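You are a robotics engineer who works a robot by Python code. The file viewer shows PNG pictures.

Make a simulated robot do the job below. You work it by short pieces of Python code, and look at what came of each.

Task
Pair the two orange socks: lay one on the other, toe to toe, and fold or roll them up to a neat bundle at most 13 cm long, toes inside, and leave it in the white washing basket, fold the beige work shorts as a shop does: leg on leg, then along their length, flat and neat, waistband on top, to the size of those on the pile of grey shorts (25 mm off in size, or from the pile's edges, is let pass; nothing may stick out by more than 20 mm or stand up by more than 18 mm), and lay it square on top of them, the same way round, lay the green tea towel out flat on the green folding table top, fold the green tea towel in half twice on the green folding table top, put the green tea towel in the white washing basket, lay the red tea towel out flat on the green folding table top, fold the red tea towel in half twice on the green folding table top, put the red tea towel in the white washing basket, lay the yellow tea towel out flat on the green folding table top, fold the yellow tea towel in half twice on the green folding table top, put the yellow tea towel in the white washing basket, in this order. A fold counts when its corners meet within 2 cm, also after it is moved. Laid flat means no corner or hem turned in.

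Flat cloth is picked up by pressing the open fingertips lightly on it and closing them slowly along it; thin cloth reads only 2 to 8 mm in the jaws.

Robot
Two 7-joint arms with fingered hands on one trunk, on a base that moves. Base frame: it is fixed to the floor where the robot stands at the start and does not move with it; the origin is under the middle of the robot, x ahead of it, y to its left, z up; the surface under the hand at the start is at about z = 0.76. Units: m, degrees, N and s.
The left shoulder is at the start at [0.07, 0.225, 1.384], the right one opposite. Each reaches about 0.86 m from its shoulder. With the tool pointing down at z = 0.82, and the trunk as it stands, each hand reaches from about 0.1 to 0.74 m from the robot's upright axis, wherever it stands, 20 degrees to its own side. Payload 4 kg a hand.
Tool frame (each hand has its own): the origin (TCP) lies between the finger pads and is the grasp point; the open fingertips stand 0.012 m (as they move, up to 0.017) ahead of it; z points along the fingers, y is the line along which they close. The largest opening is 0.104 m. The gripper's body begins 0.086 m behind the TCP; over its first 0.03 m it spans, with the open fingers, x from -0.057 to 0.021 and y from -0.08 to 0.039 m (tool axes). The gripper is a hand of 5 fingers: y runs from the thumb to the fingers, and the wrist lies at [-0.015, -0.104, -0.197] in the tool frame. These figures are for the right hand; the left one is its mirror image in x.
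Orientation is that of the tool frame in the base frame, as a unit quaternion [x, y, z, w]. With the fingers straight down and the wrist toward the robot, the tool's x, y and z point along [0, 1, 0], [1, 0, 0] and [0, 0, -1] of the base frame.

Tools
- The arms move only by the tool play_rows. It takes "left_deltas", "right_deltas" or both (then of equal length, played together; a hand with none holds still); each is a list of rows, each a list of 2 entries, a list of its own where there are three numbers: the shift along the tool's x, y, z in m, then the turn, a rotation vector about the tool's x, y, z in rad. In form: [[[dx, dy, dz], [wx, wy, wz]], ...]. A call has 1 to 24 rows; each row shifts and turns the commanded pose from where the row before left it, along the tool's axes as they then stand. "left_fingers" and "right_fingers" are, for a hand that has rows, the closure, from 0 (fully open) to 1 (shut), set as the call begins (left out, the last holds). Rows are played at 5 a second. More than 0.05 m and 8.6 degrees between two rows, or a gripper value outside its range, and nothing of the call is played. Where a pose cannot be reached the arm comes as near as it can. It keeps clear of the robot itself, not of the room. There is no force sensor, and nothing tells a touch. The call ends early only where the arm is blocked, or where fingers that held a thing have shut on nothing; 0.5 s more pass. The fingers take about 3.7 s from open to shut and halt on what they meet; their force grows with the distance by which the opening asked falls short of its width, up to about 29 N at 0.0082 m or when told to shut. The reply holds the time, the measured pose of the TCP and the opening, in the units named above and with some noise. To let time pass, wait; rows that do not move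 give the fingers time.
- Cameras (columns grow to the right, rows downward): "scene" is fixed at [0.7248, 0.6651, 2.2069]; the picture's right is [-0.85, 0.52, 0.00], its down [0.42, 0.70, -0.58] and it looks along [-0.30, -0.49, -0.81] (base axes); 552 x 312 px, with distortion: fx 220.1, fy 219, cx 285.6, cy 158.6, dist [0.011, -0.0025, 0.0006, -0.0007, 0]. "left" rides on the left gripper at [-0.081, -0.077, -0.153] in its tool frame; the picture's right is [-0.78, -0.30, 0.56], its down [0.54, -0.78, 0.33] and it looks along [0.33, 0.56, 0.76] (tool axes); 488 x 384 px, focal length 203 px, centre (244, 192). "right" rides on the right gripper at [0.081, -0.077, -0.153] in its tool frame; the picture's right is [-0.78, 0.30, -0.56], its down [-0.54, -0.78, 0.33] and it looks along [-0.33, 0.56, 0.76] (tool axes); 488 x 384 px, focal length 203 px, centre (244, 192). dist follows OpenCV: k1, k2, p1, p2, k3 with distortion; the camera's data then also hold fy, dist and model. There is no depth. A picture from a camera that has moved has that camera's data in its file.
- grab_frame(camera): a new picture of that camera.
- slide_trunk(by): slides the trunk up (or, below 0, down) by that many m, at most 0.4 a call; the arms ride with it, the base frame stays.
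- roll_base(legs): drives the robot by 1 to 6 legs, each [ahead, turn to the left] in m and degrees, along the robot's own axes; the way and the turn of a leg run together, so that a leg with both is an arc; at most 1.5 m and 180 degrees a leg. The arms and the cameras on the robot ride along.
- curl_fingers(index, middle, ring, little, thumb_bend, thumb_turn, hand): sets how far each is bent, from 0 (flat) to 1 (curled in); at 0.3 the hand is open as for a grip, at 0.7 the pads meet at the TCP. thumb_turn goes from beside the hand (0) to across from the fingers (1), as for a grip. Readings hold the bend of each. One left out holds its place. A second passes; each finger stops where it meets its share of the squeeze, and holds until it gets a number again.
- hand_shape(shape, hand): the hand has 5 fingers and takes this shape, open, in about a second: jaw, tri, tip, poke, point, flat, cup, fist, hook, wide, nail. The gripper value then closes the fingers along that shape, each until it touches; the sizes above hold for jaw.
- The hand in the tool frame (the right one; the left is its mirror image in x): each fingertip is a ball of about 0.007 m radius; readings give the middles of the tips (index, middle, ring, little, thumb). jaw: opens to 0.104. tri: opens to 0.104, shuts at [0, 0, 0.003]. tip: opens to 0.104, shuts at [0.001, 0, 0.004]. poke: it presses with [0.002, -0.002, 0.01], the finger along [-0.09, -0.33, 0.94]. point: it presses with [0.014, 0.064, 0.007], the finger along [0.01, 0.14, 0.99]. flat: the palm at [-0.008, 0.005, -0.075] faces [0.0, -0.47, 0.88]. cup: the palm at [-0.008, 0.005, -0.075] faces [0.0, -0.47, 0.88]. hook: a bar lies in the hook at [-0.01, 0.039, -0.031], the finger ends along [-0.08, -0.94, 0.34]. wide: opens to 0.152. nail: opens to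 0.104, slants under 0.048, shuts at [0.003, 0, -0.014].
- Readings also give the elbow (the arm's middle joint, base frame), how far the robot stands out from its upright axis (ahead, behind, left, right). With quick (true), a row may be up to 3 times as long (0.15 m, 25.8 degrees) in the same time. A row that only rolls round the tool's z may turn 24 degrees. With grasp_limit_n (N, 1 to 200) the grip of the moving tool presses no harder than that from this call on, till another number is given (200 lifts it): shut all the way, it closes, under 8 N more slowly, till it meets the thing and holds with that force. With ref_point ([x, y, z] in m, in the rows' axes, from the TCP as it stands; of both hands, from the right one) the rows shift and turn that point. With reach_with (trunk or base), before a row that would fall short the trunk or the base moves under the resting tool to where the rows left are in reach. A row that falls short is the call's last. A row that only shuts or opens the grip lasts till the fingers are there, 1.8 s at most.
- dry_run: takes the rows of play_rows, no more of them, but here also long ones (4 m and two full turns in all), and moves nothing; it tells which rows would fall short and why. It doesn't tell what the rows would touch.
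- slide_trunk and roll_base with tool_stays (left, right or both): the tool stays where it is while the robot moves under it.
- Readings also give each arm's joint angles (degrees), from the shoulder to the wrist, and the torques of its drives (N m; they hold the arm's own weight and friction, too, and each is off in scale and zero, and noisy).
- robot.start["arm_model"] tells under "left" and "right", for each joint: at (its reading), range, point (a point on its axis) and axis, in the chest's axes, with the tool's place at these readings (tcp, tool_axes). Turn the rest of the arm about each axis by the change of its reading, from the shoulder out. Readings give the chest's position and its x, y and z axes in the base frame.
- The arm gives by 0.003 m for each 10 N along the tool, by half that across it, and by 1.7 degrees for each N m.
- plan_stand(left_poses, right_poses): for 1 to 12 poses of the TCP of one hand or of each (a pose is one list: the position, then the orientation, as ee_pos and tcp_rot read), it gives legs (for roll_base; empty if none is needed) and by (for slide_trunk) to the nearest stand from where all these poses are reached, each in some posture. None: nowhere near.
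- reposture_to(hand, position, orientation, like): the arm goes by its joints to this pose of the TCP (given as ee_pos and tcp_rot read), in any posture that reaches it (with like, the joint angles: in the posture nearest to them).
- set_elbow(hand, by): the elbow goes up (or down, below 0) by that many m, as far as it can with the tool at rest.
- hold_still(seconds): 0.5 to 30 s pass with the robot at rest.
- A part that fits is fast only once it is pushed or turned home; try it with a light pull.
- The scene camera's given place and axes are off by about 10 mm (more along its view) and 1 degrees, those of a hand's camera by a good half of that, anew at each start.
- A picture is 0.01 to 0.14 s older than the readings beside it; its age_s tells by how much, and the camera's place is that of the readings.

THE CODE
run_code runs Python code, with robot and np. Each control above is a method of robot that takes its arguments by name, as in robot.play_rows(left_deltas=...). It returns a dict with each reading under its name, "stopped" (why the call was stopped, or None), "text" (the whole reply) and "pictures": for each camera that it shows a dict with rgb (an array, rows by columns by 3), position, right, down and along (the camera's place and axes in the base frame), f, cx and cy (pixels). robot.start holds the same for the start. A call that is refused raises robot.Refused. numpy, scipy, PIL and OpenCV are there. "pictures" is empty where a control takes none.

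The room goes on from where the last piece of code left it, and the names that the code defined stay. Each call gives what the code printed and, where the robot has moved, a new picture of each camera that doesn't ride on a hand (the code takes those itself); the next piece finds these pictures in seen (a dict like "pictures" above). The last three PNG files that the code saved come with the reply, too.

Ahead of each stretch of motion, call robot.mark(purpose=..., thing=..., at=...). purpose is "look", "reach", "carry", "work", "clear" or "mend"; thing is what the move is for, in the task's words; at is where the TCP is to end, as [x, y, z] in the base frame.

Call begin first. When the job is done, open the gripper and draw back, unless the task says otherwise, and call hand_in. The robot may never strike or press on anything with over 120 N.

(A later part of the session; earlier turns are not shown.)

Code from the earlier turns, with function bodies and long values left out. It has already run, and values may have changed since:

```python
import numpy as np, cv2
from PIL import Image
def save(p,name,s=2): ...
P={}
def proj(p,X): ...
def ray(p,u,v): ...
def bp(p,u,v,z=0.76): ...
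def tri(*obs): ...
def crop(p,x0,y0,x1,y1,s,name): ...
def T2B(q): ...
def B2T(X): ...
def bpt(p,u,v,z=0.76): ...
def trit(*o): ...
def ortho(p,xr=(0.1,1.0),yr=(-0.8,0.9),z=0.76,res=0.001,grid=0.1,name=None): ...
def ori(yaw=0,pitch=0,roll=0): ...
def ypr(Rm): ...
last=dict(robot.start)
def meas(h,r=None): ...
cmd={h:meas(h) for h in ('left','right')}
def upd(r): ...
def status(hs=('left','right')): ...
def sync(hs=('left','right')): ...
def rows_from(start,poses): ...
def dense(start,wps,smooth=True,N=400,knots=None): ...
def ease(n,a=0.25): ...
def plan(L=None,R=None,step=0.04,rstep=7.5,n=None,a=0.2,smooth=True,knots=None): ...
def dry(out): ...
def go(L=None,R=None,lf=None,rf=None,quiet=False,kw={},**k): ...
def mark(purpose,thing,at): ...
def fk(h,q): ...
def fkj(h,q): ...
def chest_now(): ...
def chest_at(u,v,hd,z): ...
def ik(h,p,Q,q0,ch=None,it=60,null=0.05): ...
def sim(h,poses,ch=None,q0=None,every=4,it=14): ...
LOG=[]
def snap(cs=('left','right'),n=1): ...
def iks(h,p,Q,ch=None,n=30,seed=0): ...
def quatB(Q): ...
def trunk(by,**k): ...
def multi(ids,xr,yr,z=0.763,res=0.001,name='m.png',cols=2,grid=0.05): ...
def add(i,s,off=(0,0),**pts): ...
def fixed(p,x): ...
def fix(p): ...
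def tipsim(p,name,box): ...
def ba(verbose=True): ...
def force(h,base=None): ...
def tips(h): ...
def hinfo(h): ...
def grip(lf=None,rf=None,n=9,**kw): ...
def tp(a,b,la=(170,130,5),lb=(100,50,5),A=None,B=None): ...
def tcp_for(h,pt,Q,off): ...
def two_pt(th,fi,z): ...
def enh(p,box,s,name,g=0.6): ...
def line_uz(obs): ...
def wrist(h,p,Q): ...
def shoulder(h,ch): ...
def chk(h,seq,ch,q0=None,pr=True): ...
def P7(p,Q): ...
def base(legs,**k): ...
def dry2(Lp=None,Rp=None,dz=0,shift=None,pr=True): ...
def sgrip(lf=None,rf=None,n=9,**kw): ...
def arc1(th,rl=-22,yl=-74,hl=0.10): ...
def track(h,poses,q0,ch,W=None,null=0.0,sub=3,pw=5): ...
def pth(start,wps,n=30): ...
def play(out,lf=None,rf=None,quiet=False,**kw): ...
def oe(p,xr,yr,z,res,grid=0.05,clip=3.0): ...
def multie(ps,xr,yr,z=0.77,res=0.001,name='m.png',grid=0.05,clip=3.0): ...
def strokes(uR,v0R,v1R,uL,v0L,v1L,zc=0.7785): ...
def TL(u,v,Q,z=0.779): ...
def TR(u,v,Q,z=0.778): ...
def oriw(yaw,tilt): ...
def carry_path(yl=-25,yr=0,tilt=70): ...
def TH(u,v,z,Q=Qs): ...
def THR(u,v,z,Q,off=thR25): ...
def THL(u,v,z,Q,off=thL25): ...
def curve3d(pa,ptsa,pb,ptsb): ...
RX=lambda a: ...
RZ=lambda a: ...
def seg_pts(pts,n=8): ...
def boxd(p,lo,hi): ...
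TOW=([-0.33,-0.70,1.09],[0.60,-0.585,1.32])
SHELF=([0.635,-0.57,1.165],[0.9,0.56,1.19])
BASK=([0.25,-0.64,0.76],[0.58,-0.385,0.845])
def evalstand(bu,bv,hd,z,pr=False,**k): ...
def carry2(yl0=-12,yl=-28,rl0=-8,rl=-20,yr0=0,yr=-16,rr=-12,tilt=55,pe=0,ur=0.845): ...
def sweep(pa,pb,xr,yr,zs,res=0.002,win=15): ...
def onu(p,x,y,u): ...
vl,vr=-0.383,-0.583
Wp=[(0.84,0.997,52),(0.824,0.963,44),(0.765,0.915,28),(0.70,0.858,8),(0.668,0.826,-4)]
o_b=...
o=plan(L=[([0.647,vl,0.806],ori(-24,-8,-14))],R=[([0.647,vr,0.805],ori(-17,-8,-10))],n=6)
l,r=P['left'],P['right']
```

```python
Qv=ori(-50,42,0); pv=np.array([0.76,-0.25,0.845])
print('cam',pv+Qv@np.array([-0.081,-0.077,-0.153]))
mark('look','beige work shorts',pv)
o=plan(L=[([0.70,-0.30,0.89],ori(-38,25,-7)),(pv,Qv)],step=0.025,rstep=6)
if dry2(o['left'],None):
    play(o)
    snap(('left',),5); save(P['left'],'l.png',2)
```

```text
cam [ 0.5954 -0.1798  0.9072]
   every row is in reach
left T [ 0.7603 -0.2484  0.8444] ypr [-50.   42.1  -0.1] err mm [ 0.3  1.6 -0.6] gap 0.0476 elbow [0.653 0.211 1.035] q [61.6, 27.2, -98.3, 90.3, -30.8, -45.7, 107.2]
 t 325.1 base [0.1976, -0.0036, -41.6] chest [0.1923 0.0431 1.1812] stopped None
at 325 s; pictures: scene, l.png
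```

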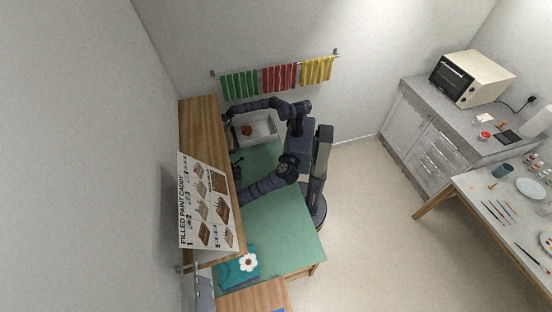

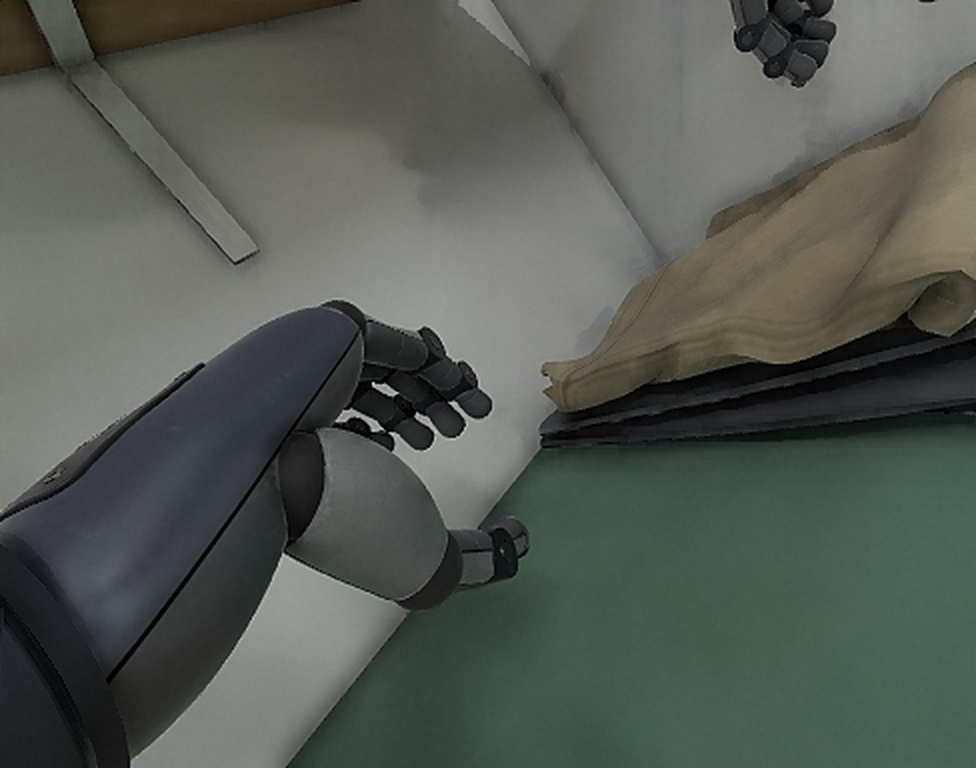

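```python
def vortho(p,ur,zr,v,res=0.0004,grid=0.01,axis='v'):
    us=np.arange(ur[1],ur[0],-res); zs=np.arange(zr[1],zr[0],-res); Z,U=np.meshgrid(zs,us,indexing='ij')
    X=np.stack([U,np.full_like(U,v),Z],-1) if axis=='v' else np.stack([np.full_like(U,v),U,Z],-1)
    uv=np.nan_to_num(proj(p,T2B(X)),nan=-100).astype(np.float32)
    im=cv2.remap(np.ascontiguousarray(p['rgb']),uv[...,0]-0.5,uv[...,1]-0.5,cv2.INTER_CUBIC)
    im=((im/255.)**0.6*255).astype(np.uint8); lab=cv2.cvtColor(im,cv2.COLOR_RGB2LAB); lab[...,0]=cv2.createCLAHE(3.0,(3,3)).apply(lab[...,0]); im=cv2.cvtColor(lab,cv2.COLOR_LAB2RGB)
    ov=im.copy()
    for z in np.arange(np.ceil(zr[0]/grid)*grid,zr[1],grid):
        r_=int(round((zr[1]-z)/res)); cv2.line(ov,(0,r_),(im.shape[1],r_),(255,255,0),1); cv2.putText(im,'%.2f'%z,(2,r_-2),0,0.45,(255,0,255),1)
    for u in np.arange(np.ceil(ur[0]/0.05)*0.05,ur[1],0.05):
        c=int(round((ur[1]-u)/res)); cv2.line(ov,(c,0),(c,im.shape[0]),(255,255,0),1); cv2.putText(im,'%.2f'%u,(c+2,14),0,0.45,(255,0,255),1)
    return cv2.addWeighted(im,0.75,ov,0.25,0)
l=P['left']
Image.fromarray(vortho(l,(0.58,0.92),(0.75,0.87),-0.36,res=0.0003)).save('a.png')
enh(l,(255,20,488,240),4,'b.png')
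print(trit((l,272,182),(r,63,4)), trit((l,322,140),(r,199,110)),trit((l,356,108),(r,254,165)))
```

```text
(array([ 0.8398, -0.3715,  0.8308]), [0.0013, 0.0013]) (array([ 0.843 , -0.528 ,  0.8162]), [0.0009, 0.0009]) (array([ 0.8182, -0.6525,  0.812 ]), [0.0032, 0.0032])
at 325 s; pictures: a.png, b.png
```

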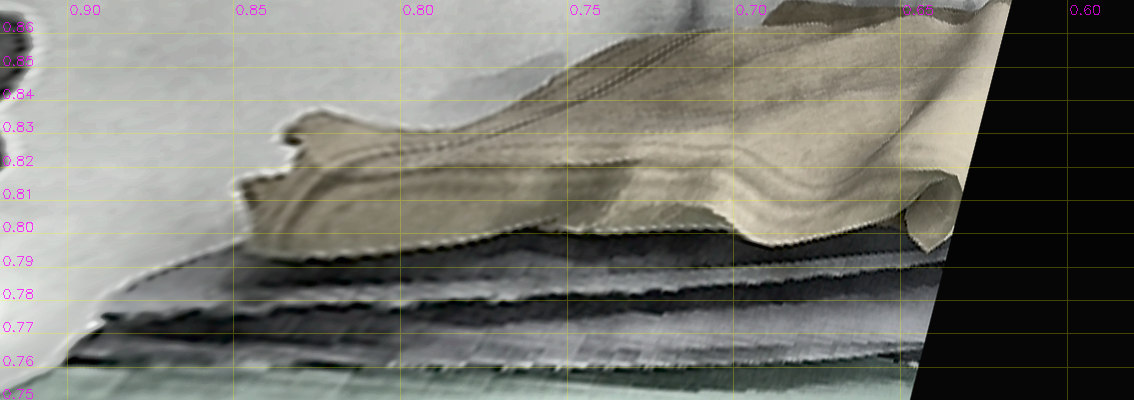

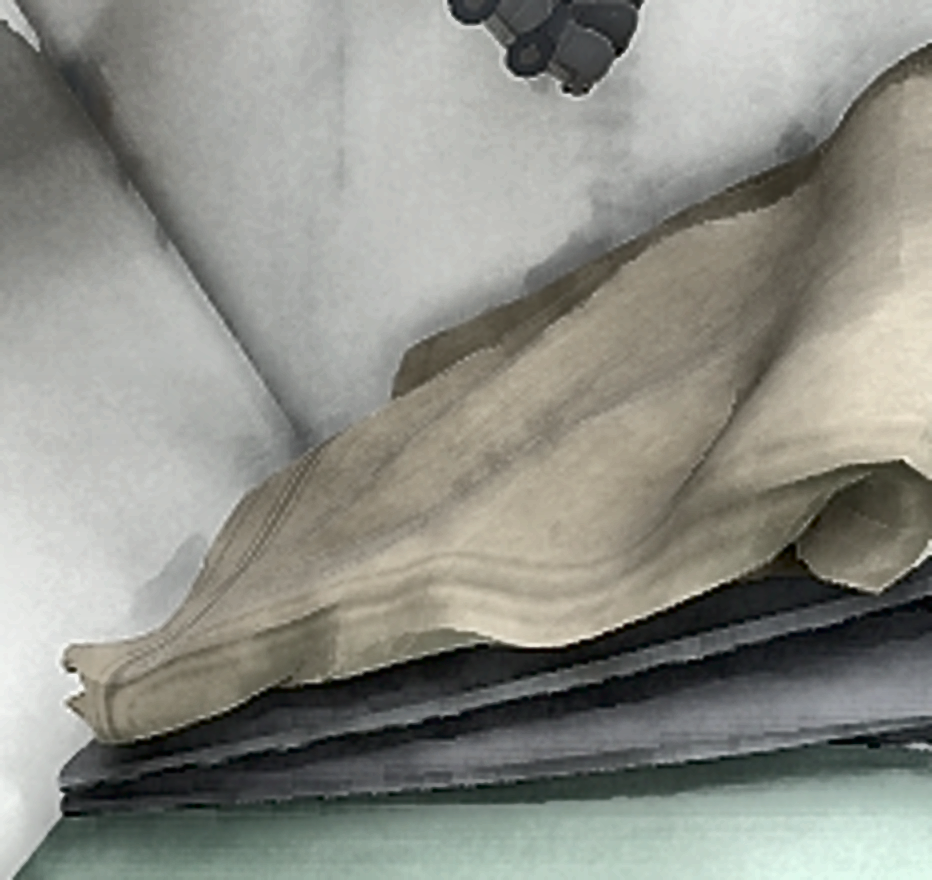

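```python
ch=chest_now(); print(shoulder('left',ch),shoulder('right',ch))
q=np.array(last['left_joint angles'],float); q[3]=2; pp,QQ,pts,J=fkj('left',q); print('max sh-wr',np.linalg.norm(pts[5]-pts[1]))
padL=np.array([0.005,0.095,-0.017]); padR=np.array([-0.005,0.095,-0.017])   # underside of the flat fingers, about
def FL(u,v,z,Q): return (tcp_for('left',[u,v,z],Q,padL),Q)
def FR(u,v,z,Q): return (tcp_for('right',[u,v,z],Q,padR),Q)
for dz in (0,-0.05):
    for yw,pt in ((-55,22),(-70,22),(-40,22)):
        Q=ori(yw,pt,0); Lp=pth(cmd['left'],[FL(0.835,-0.385,0.86,Q),FL(0.835,-0.385,0.80,Q)],12)
        print(dz,yw,pt,'wrist',wrist('left',*Lp[-1]).round(3),'cam',(Lp[-1][0]+Q@np.array([-0.081,-0.077,-0.153])).round(3)); dry2(Lp,None,dz=dz)
```

```text
[0.3566 0.212  1.1812] [ 0.1528 -0.1892  1.1812]
max sh-wr 0.6405411839193269
0 -55 22 wrist [ 0.699 -0.173  0.892] cam [ 0.644 -0.262  0.862]
   every row is in reach
0 -70 22 wrist [ 0.758 -0.145  0.892] cam [ 0.682 -0.217  0.862]
   every row is in reach
0 -40 22 wrist [ 0.648 -0.215  0.892] cam [ 0.619 -0.316  0.862]
   every row is in reach
-0.05 -55 22 wrist [ 0.699 -0.173  0.892] cam [ 0.644 -0.262  0.862]
   every row is in reach
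-0.05 -70 22 wrist [ 0.758 -0.145  0.892] cam [ 0.682 -0.217  0.862]
   every row is in reach
-0.05 -40 22 wrist [ 0.648 -0.215  0.892] cam [ 0.619 -0.316  0.862]
   every row is in reach
at 325 s; pictures: scene
```

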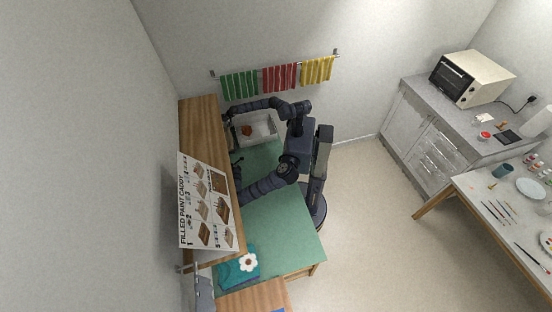

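```python
mark('work','beige work shorts',FL(0.835,-0.385,0.80,ori(-60,22,0))[0])
r_=upd(robot.hand_shape(shape='flat',hand='left')); print(r_['text'][:600]); hinfo('left')
snap(('left',),2); save(P['left'],'l.png',2)
T_=np.array(last['left_fingertips'])
for pt in (15,22,28):
    Q=ori(-60,pt,0); print(pt,(T_@Q.T)[:,2].round(4),'palm',(Q@np.array([0.008,0.005,-0.075]))[2].round(4))
```

```text
t: 326.0
left_ee_pos: [0.6754, -0.4289, 0.8441]
left_tcp_rot: [0.91, 0.208, 0.078, 0.35]
left_finger_gap: 0.096
left_shape: flat
left_bend: [0.06, 0.05, 0.06, 0.09, 0.33, 0.1]
left_fingertips: [[-0.0107, 0.091, -0.0195], [0.0106, 0.0985, -0.013], [0.032, 0.091, -0.0181], [0.054, 0.0719, -0.0311], [-0.0458, 0.054, -0.0464]]
left_joint angles: [61.6, 27.1, -98.3, 90.2, -30.8, -45.7, 107.2]
left_joint torques: [17.15, 0.6, 6.76, 2.73, -0.7, -0.4, 0.07]
left_elbow: [0.685, 0.043, 1.035]
right_ee_pos: [0.4964, -0.7047, 0.8846]
right_tcp_rot: [0.87, 0.484, -0.057, 0.079]
right_finger_gap: 0.0456
rig
left tips tool [[-0.0107, 0.091, -0.0195], [0.0106, 0.0985, -0.013], [0.032, 0.091, -0.0181], [0.054, 0.0719, -0.0311], [-0.0458, 0.054, -0.0464]] bend [0.06, 0.05, 0.06, 0.09, 0.33, 0.1] 
   tip bottom z [0.9125 0.9127 0.9114 0.9081 0.9079] tau [17.15, 0.6, 6.76, 2.73, -0.7, -0.4, 0.07]
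15 [0.0424 0.0381 0.041  0.0486 0.0588] palm 0.0737
22 [0.0522 0.049  0.0509 0.0558 0.0633] palm 0.0714
28 [0.0599 0.0577 0.0587 0.0612 0.0663] palm 0.0686
at 326 s; pictures: scene, l.png
```

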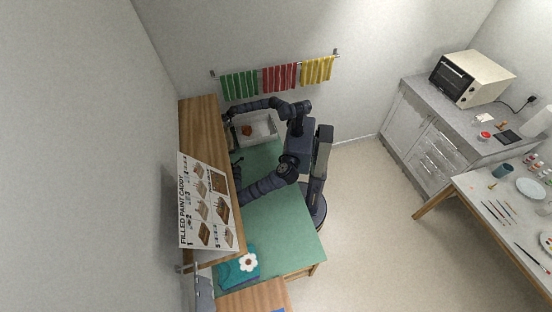

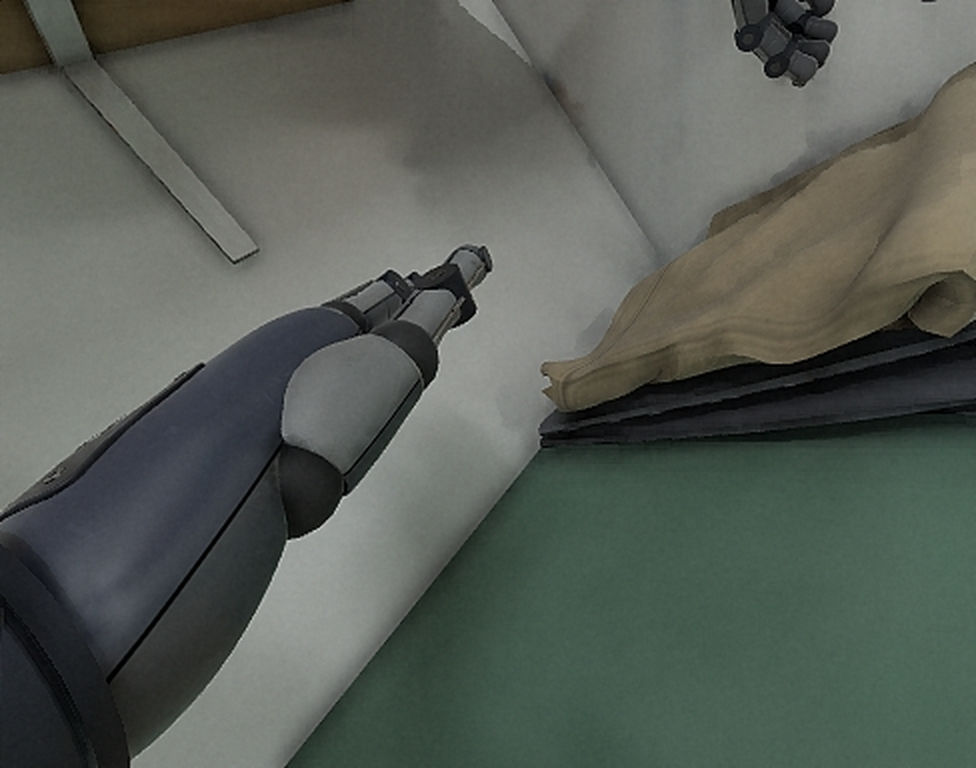

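```python
midL=np.array([0.0106,0.0985,-0.013])
def FL(u,v,z,Q): return (tcp_for('left',[u,v,z+0.007],Q,midL),Q)   # z: underside of the middle fingertip
Qf=ori(-68,25,0)
o=plan(L=[FL(0.835,-0.395,0.865,Qf),FL(0.842,-0.405,0.83,Qf),FL(0.842,-0.405,0.793,Qf)],step=0.018)
if dry2(o['left'],None):
    try: play(o)
    except RuntimeError as e: print(e)
    hinfo('left'); snap(('left','right'),2); save(P['right'],'r.png',2); save(P['left'],'l.png',2)
```

```text
every row is in reach
left T [ 0.802  -0.3305  0.7459] ypr [-68.   25.2   0.2] err mm [ 1.2  0.8 -0.7] gap 0.096 elbow [0.618 0.081 1.028] q [62.9, 3.8, -99.5, 38.0, -10.3, 1.9, 89.9]
 t 329.7 base [0.1976, -0.0036, -41.6] chest [0.1923 0.0428 1.1812] stopped None
left tips tool [[-0.0124, 0.0968, -0.025], [0.0107, 0.105, -0.0201], [0.033, 0.0978, -0.0242], [0.0555, 0.0756, -0.0364], [-0.041, 0.0561, -0.0473]] bend [0.0, 0.0, 0.0, 0.0, 0.71, 0.0] 
   tip bottom z [0.8028 0.8019 0.8026 0.8042 0.8055] tau [19.53, -1.17, 4.56, 0.98, -0.02, -0.05, 0.05]
at 330 s; pictures: scene, r.png, l.png
```

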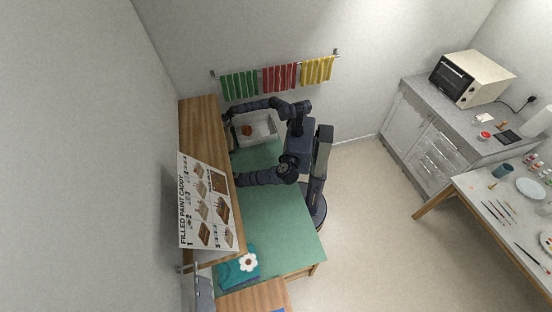

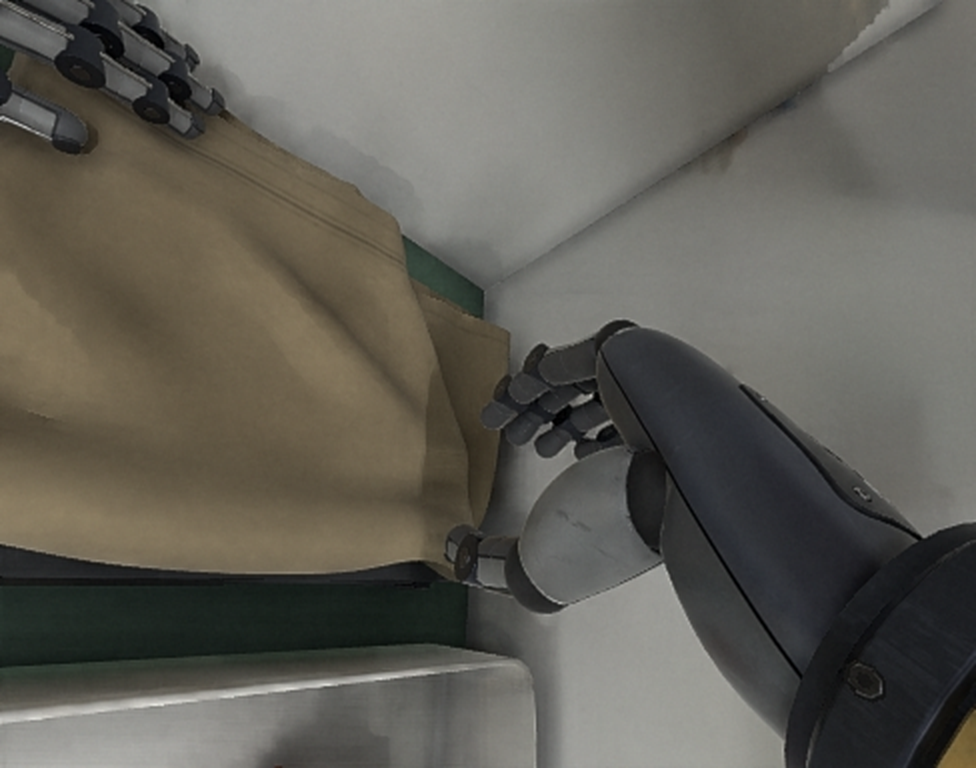

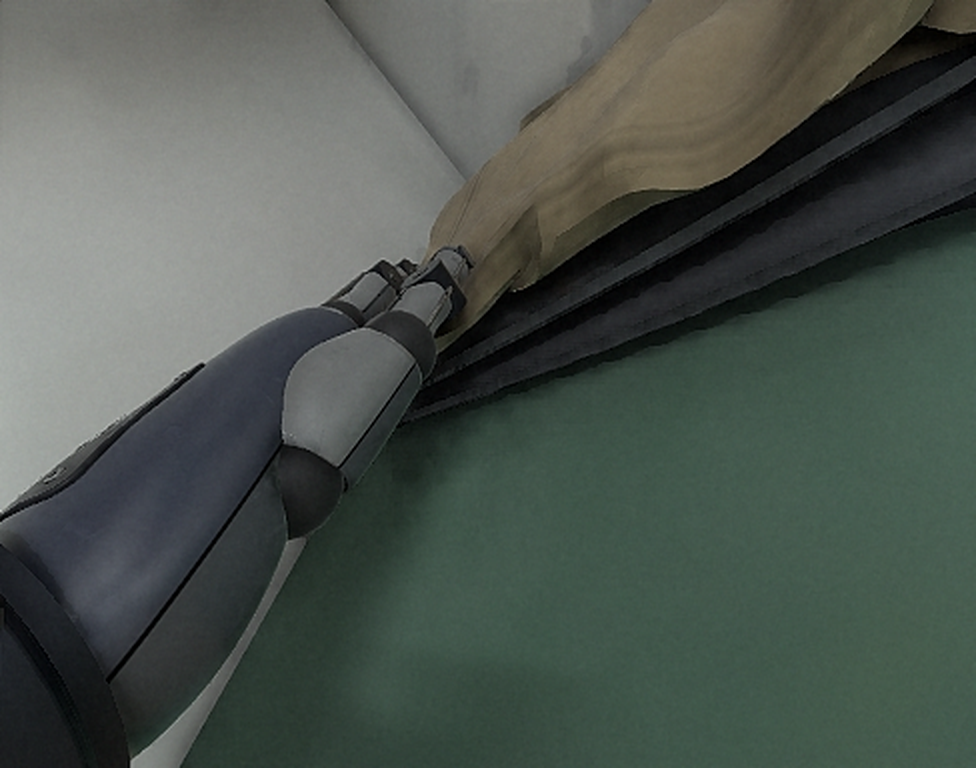

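```python
midL=np.array([0.0107,0.105,-0.0201])
tauL0=np.array(last['left_joint torques'])
Qf=ori(-68,23,0)
try: go(L=[FL(0.843,-0.408,0.789,Qf)],n=4)
except RuntimeError as e: print(e)
hinfo('left'); print('F',force('left',tauL0).round(1))
```

```text
left T [ 0.8011 -0.3302  0.7404] ypr [-68.   24.3   0.1] err mm [ 1.3 -0.5  3.9] gap 0.0 elbow [0.616 0.074 1.028] q [63.1, 2.5, -101.2, 35.7, -9.4, 2.9, 90.7]
 t 331.0 base [0.1976, -0.0036, -41.6] chest [0.1915 0.0435 1.1811] stopped None
left tips tool [[-0.0119, 0.0974, -0.0267], [0.01, 0.1072, -0.0209], [0.033, 0.0978, -0.0242], [0.0555, 0.0756, -0.0364], [-0.04, 0.0555, -0.0466]] bend [0.0, 0.0, 0.0, 0.0, 0.7, 0.0] 
   tip bottom z [0.7978 0.7966 0.7958 0.7978 0.7987] tau [15.85, -0.49, 2.77, 0.7, -0.15, -0.06, -0.1]
F [-0.1  0.1 -5.7]
at 331 s; pictures: scene
```

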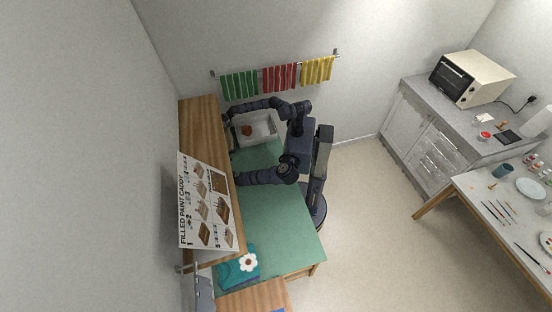

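```python
Qf2=ori(-66,23,0)
go(L=[FL(0.838,-0.405,0.825,Qf),FL(0.76,-0.40,0.85,Qf2)],step=0.02)
snap(('left','right'),4); save(P['right'],'r.png',2); save(P['left'],'l.png',2)
Image.fromarray(vortho(P['left'],(0.58,0.92),(0.75,0.87),-0.36,res=0.0003)).save('a.png')
```

```text
left T [ 0.7151 -0.3231  0.7971] ypr [-65.9  23.2  -0. ] err mm [ 1.   0.1 -0.4] gap 0.0 elbow [0.659 0.106 1.1  ] q [77.3, 10.6, -116.9, 73.9, -0.8, -24.7, 100.6]
 t 333.5 base [0.1976, -0.0036, -41.6] chest [0.1924 0.0427 1.1808] stopped None
at 333 s; pictures: scene, r.png, l.png, a.png
```

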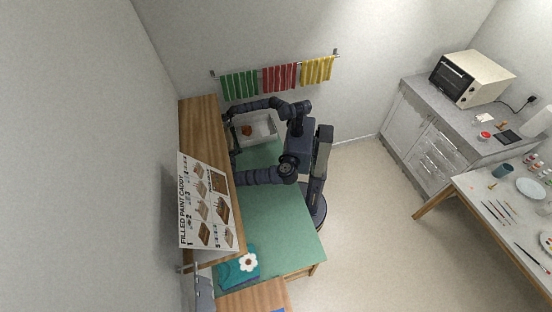

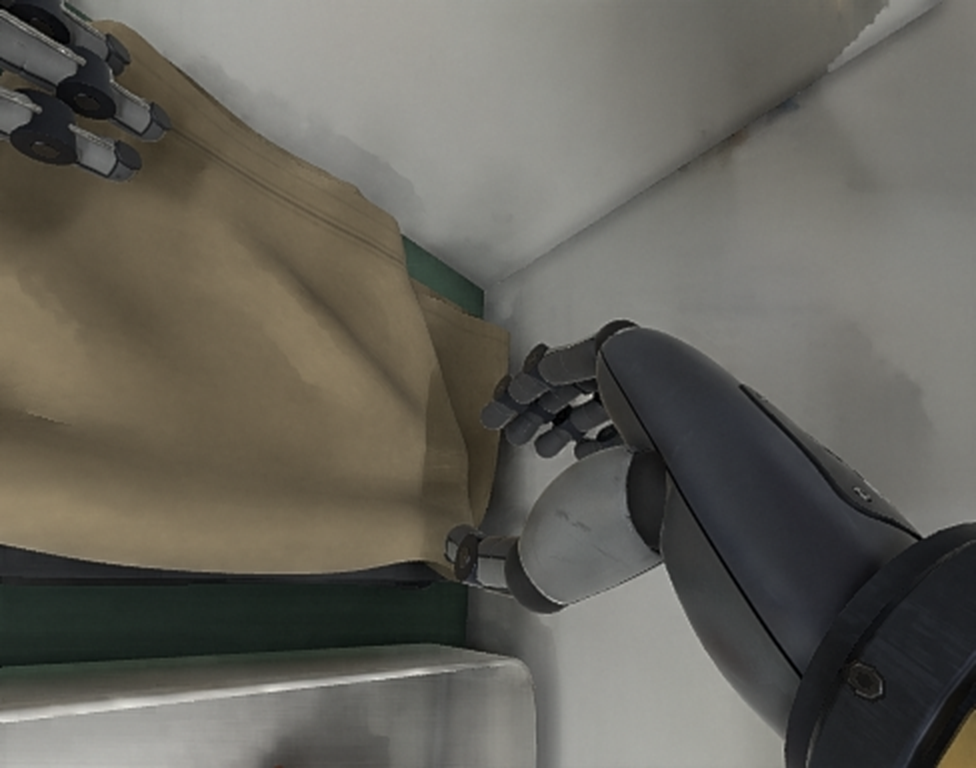

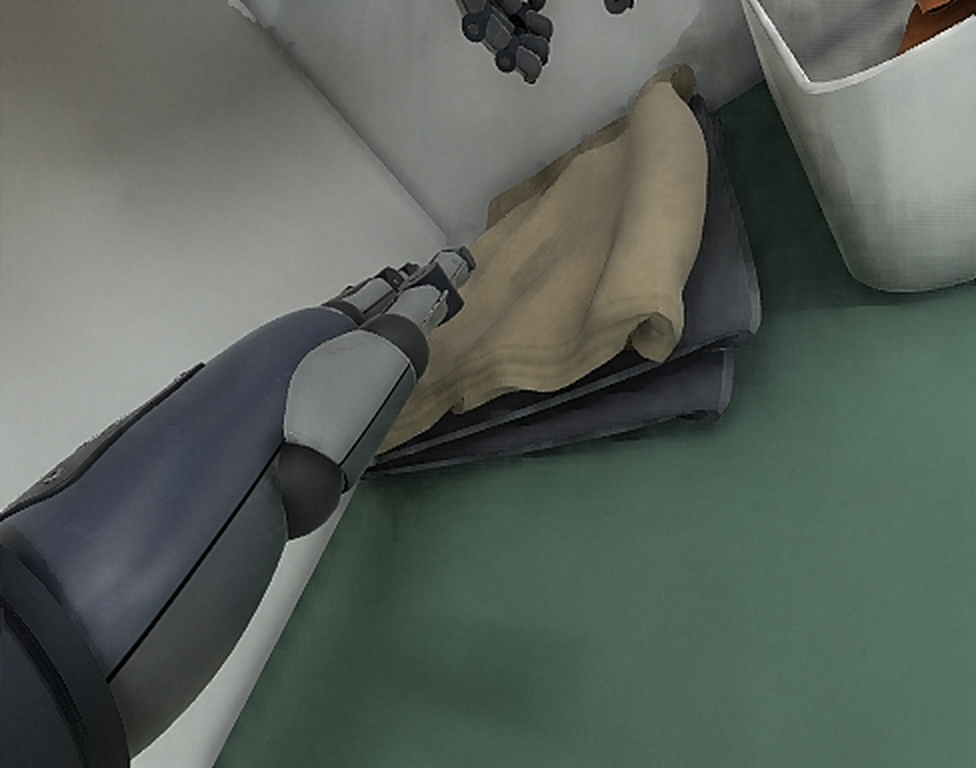

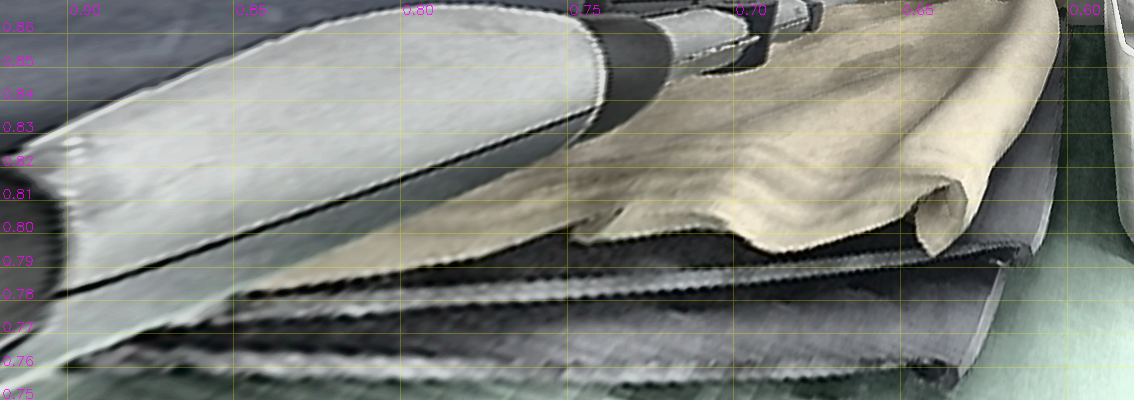

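```python
Qf3=ori(-88,24,0); QRi=ori(-10,-7,0)
oa=plan(L=[FL(0.748,-0.415,0.83,Qf2),FL(0.745,-0.42,0.795,Qf2)],step=0.018)
play(oa); hinfo('left')
mark('work','beige work shorts',[0.637,-0.605,0.813])
ob=plan(L=[FL(0.735,-0.425,0.835,ori(-70,24,0)),FL(0.66,-0.47,0.845,Qf3),FL(0.649,-0.478,0.797,Qf3)],R=[([0.647,-0.55,0.87],QRi),([0.640,-0.535,0.85],QRi),([0.637,-0.53,0.8135],QRi)],step=0.018,rstep=6)
print(len(ob['left'])); ok=dry2(ob['left'],ob['right'])
for h in ob:
    t=track(h,ob[h],last[h+'_joint angles'],chest_now()); A=np.array([seg_pts(x[1]) for x in t]); print(h,t[-1][0].round(0),t[-1][1][3].round(3),'tow %.3f shelf %.3f bask %.3f wall %.3f'%(boxd(A,*TOW).min(),boxd(A,*SHELF).min(),boxd(A,*BASK).min(),A[...,1].min()+0.675))
p,Q=ob['left'][-1]; print([(p+Q@np.array(x)).round(3).tolist() for x in ([-0.049,0.055,-0.047],[-0.049,0.0,-0.07],[-0.081,-0.077,-0.153])])
```

```text
left T [ 0.7002 -0.3428  0.7448] ypr [-65.7  23.7  -0.1] err mm [1.1 0.4 2.3] gap 0.0 elbow [0.632 0.085 1.049] q [67.9, 5.2, -113.4, 62.7, -9.5, -22.6, 103.0]
 t 335.0 base [0.1976, -0.0036, -41.6] chest [0.192  0.0435 1.1808] stopped None
left tips tool [[-0.0109, 0.0965, -0.0248], [0.0112, 0.107, -0.0199], [0.0333, 0.0976, -0.0248], [0.0555, 0.0756, -0.0364], [-0.0413, 0.0565, -0.0465]] bend [0.0, 0.0, 0.0, 0.0, 0.32, 0.0] 
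   tip bottom z [0.7994 0.7991 0.7997 0.8015 0.8032] tau [15.91, -1.55, 4.72, 0.7, -0.15, 0.18, 0.07]
15
   every row is in reach
left [  64.   -2. -108.   50.  -15.    2.   94.] [0.605 0.053 1.033] tow 0.414 shelf 0.074 bask 0.185 wall 0.460
right [ 59.  43. -64.  68.  66. -55.   5.] [ 0.252 -0.479  1.058] tow 0.037 shelf 0.111 bask 0.177 wall 0.125
[[0.587, -0.423, 0.808], [0.585, -0.364, 0.807], [0.55, -0.261, 0.851]]
at 335 s; pictures: scene
```

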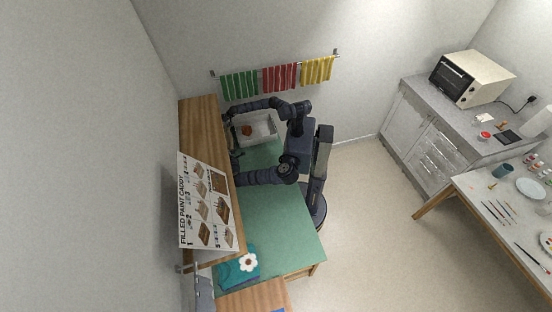

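```python
try:
    play(ob,rf=0.88); hinfo('left'); hinfo('right')
except RuntimeError as e: print(e)
snap(('left','right'),2); save(P['right'],'r.png',2); save(P['left'],'l.png',2)
```

```text
left T [ 0.636  -0.39    0.7454] ypr [-87.7  24.6   0.2] err mm [0.8 0.7 2.5] gap 0.0 elbow [0.607 0.056 1.032] q [64.2, -1.1, -107.3, 51.4, -15.0, 1.1, 92.6]
right T [ 0.6366 -0.5299  0.815 ] ypr [-10.3  -6.9  -0.2] err mm [-0.4  0.1  1.5] gap 0.012 elbow [ 0.251 -0.479  1.056] q [58.3, 43.4, -63.2, 68.7, 64.9, -55.4, 5.1]
 t 339.2 base [0.1976, -0.0036, -41.6] chest [0.1916 0.0437 1.1808] stopped None
left tips tool [[-0.0107, 0.0958, -0.0228], [0.0111, 0.1068, -0.02], [0.0323, 0.0982, -0.0244], [0.0555, 0.0756, -0.0364], [-0.04, 0.0571, -0.0464]] bend [0.0, 0.0, 0.0, 0.0, 0.7, 0.0] 
   tip bottom z [0.799  0.8011 0.8015 0.8031 0.8043] tau [15.41, -1.86, 3.82, 1.19, -0.14, 0.05, -0.06]
right tips tool [[0.0058, 0.0134, 0.0044], [-0.0109, 0.0136, 0.0043], [-0.0282, 0.0139, 0.0001], [-0.0434, 0.0161, -0.0109], [-0.0004, -0.0143, 0.0031]] bend [0.65, 0.65, 0.65, 0.65, 0.65, 1.0] 
   tip bottom z [0.802  0.8021 0.8063 0.817  0.8066] tau [16.07, 3.12, 4.68, 4.06, -0.05, 0.61, 0.11]
at 339 s; pictures: scene, r.png, l.png
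```

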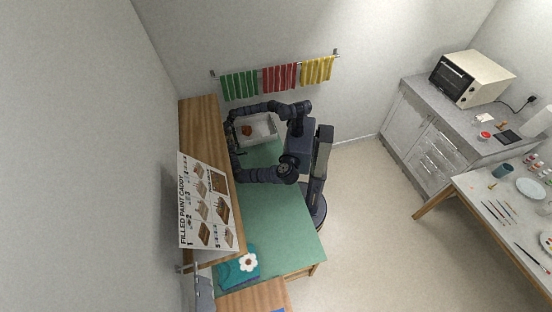

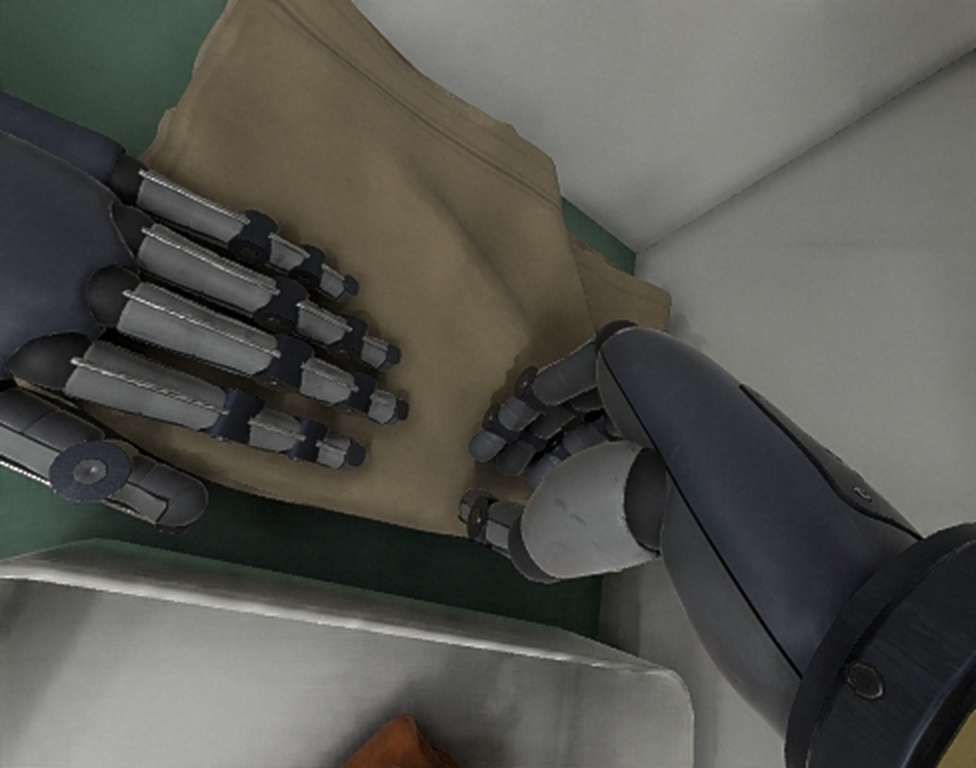

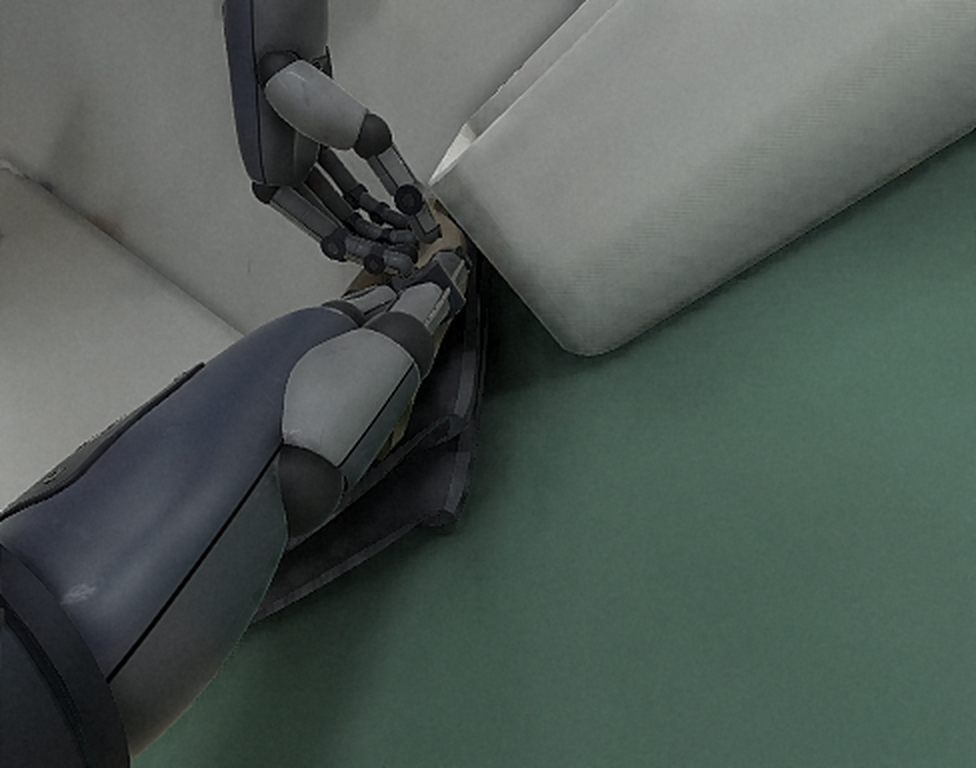

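```python
try:
    go(R=[([0.634,-0.545,0.8145],ori(-13,1,0)),([0.634,-0.596,0.8135],ori(-18,1,0))],step=0.008); hinfo('right')
except RuntimeError as e: print(e)
mark('clear','beige work shorts',[0.66,-0.53,0.88])
o=plan(L=[FL(0.652,-0.47,0.84,Qf3),FL(0.70,-0.36,0.875,ori(-70,28,0))],R=[([0.636,-0.594,0.84],ori(-18,1,0)),([0.66,-0.53,0.885],ori(-12,12,-5))],step=0.022)
if dry2(o['left'],o['right']):
    try: play(o,rf=0.6)
    except RuntimeError as e: print(e)
snap(('left','right'),4); save(P['right'],'r.png',2); save(P['left'],'l.png',2)
multie([P['left'],P['right']],(0.54,0.92),(-0.70,-0.30),z=0.80,res=0.0006,name='m.png')
```

```text
right T [ 0.6335 -0.5956  0.8144] ypr [-18.1   0.9  -0.1] err mm [-0.5  0.4  0.9] gap 0.011 elbow [ 0.234 -0.484  1.056] q [56.3, 46.1, -61.0, 63.5, 64.7, -45.1, 5.5]
 t 343.5 base [0.1976, -0.0036, -41.6] chest [0.1919 0.0434 1.1814] stopped None
right tips tool [[0.0058, 0.0134, 0.0044], [-0.0109, 0.0136, 0.0043], [-0.0282, 0.0139, 0.0001], [-0.0434, 0.0161, -0.0109], [-0.0004, -0.0143, 0.0031]] bend [0.65, 0.65, 0.65, 0.65, 0.66, 1.0] 
   tip bottom z [0.8032 0.8033 0.8076 0.8186 0.8041] tau [16.5, 4.45, 5.02, 4.03, -0.24, 1.01, 0.07]
   every row is in reach
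left T [ 0.6621 -0.2844  0.8151] ypr [-70.   28.1  -0.3] err mm [0.6 1.  0.1] gap 0.0 elbow [0.669 0.165 1.083] q [73.2, 20.8, -111.9, 91.9, -13.4, -31.8, 100.7]
right T [ 0.6603 -0.5299  0.8846] ypr [-12.1  12.1  -5.2] err mm [ 0.3  0.1 -0.4] gap 0.0398 elbow [ 0.21  -0.493  1.064] q [55.7, 50.8, -60.7, 86.0, 47.1, -44.7, 22.8]
 t 346.2 base [0.1976, -0.0036, -41.6] chest [0.1924 0.0428 1.1812] stopped None
at 346 s; pictures: scene, r.png, l.png, m.png
```

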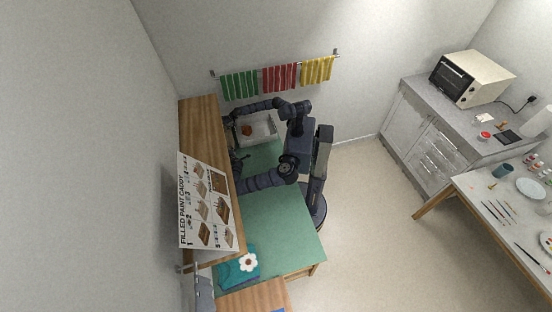

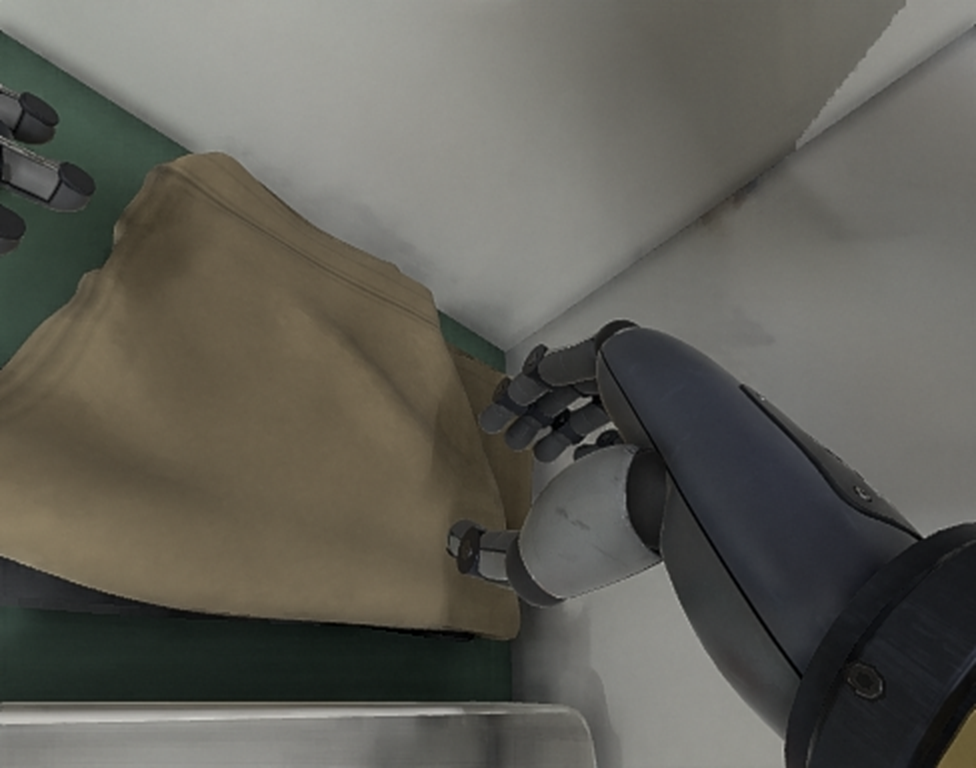

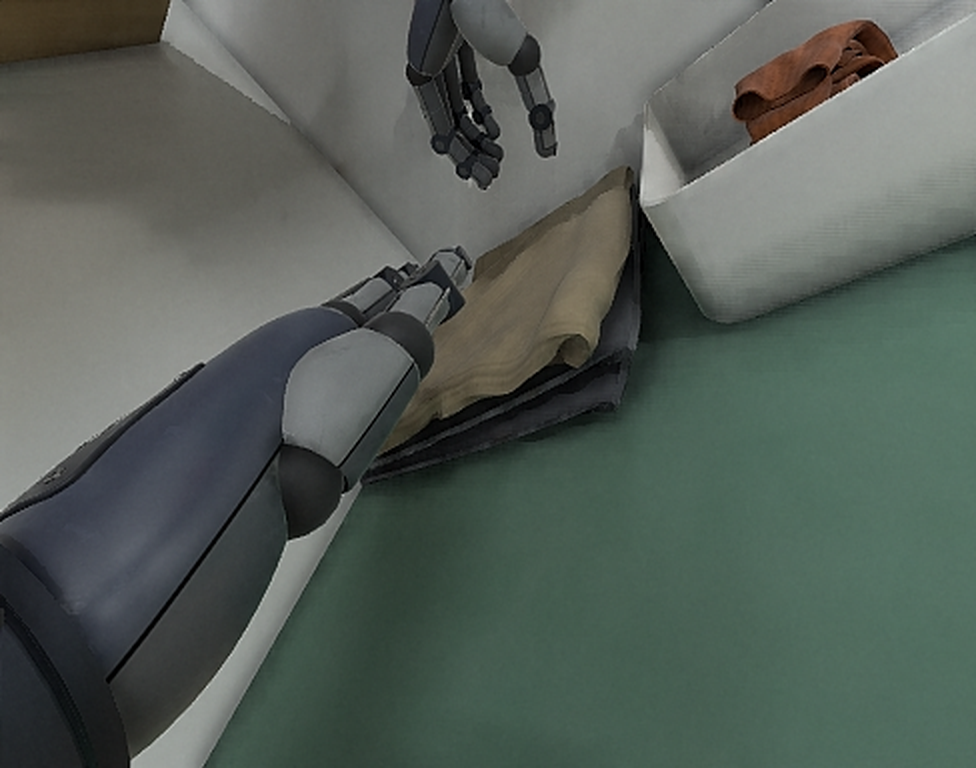

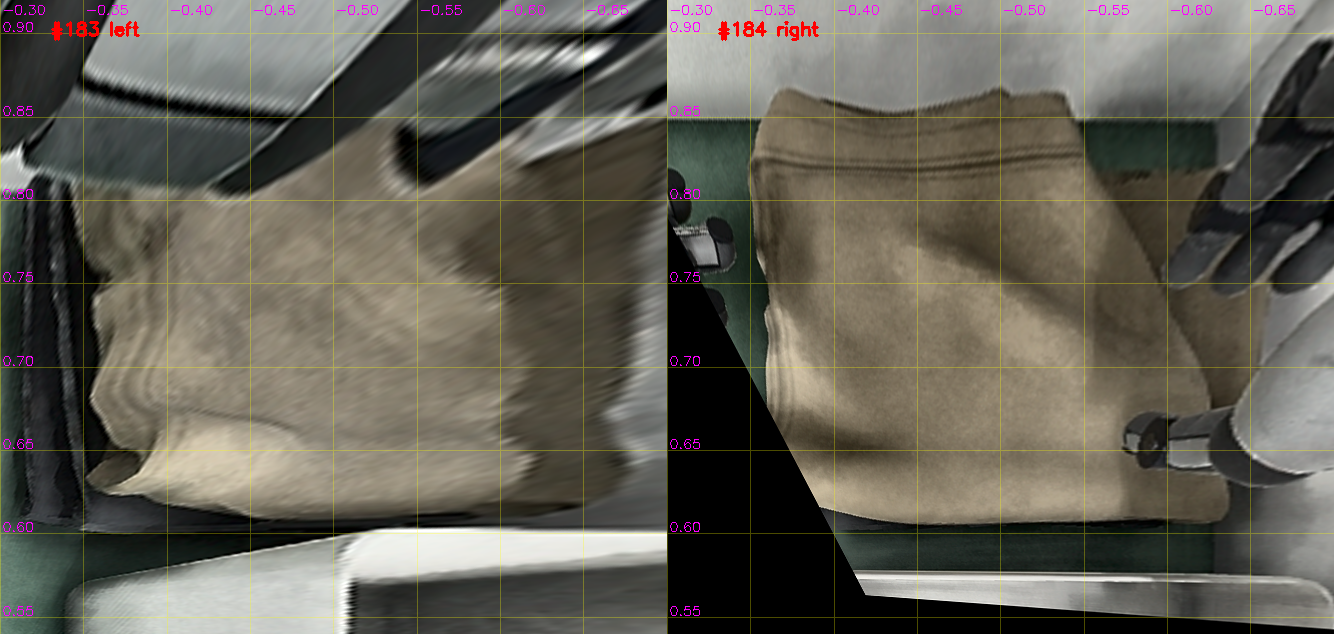

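```python
r_=upd(robot.hand_shape(shape='jaw',hand='left'))
snap(('left','right','scene'),5); save(P['left'],'l.png',2)
Image.fromarray(np.vstack([vortho(P['left'],(0.58,0.92),(0.75,0.87),v,res=0.0003) for v in (-0.36,-0.375)])).save('a.png')
print(last.keys()); print([l for l in r_['text'].split('\n') if 'stands' in l or 'trunk' in l]); hinfo('left')
crop(P['scene'],190,30,380,250,5,'s.png')
```

```text
dict_keys(['stopped', 'text', 't', 'left_ee_pos', 'left_tcp_rot', 'left_finger_gap', 'left_shape', 'left_bend', 'left_fingertips', 'left_joint angles', 'left_joint torques', 'left_elbow', 'right_ee_pos', 'right_tcp_rot', 'right_finger_gap', 'right_shape', 'right_bend', 'right_fingertips', 'right_joint angles', 'right_joint torques', 'right_elbow', 'trunk travel left (down, up)', 'robot x, y, heading', 'stands out', 'chest position', 'chest axes', 'pictures', 'arm_model', "left joints allow a turn about the tool's z of", 'stopped in row 4 (left hand)', "right joints allow a turn about the tool's z of", 'stopped in row 4 (right hand)', 'left hand out of reach, approached as far as the arm can'])
['trunk travel left (down, up): [-0.676, 0.264]', 'stands out: [0.74, 0.27, 0.4, 0.55]']
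left tips tool [[-0.0051, 0.0606, 0.0021], [0.0118, 0.0608, 0.0037], [0.0273, 0.0631, -0.0006], [0.0455, 0.0614, -0.0219], [-0.0101, -0.0515, 0.004]] bend [0.29, 0.29, 0.27, 0.24, 0.32, 0.88] 
   tip bottom z [0.8347 0.8333 0.8381 0.856  0.7801] tau [17.22, -0.28, 7.26, 1.52, -0.47, -0.21, 0.07]
at 348 s; pictures: scene, l.png, a.png, s.png
```

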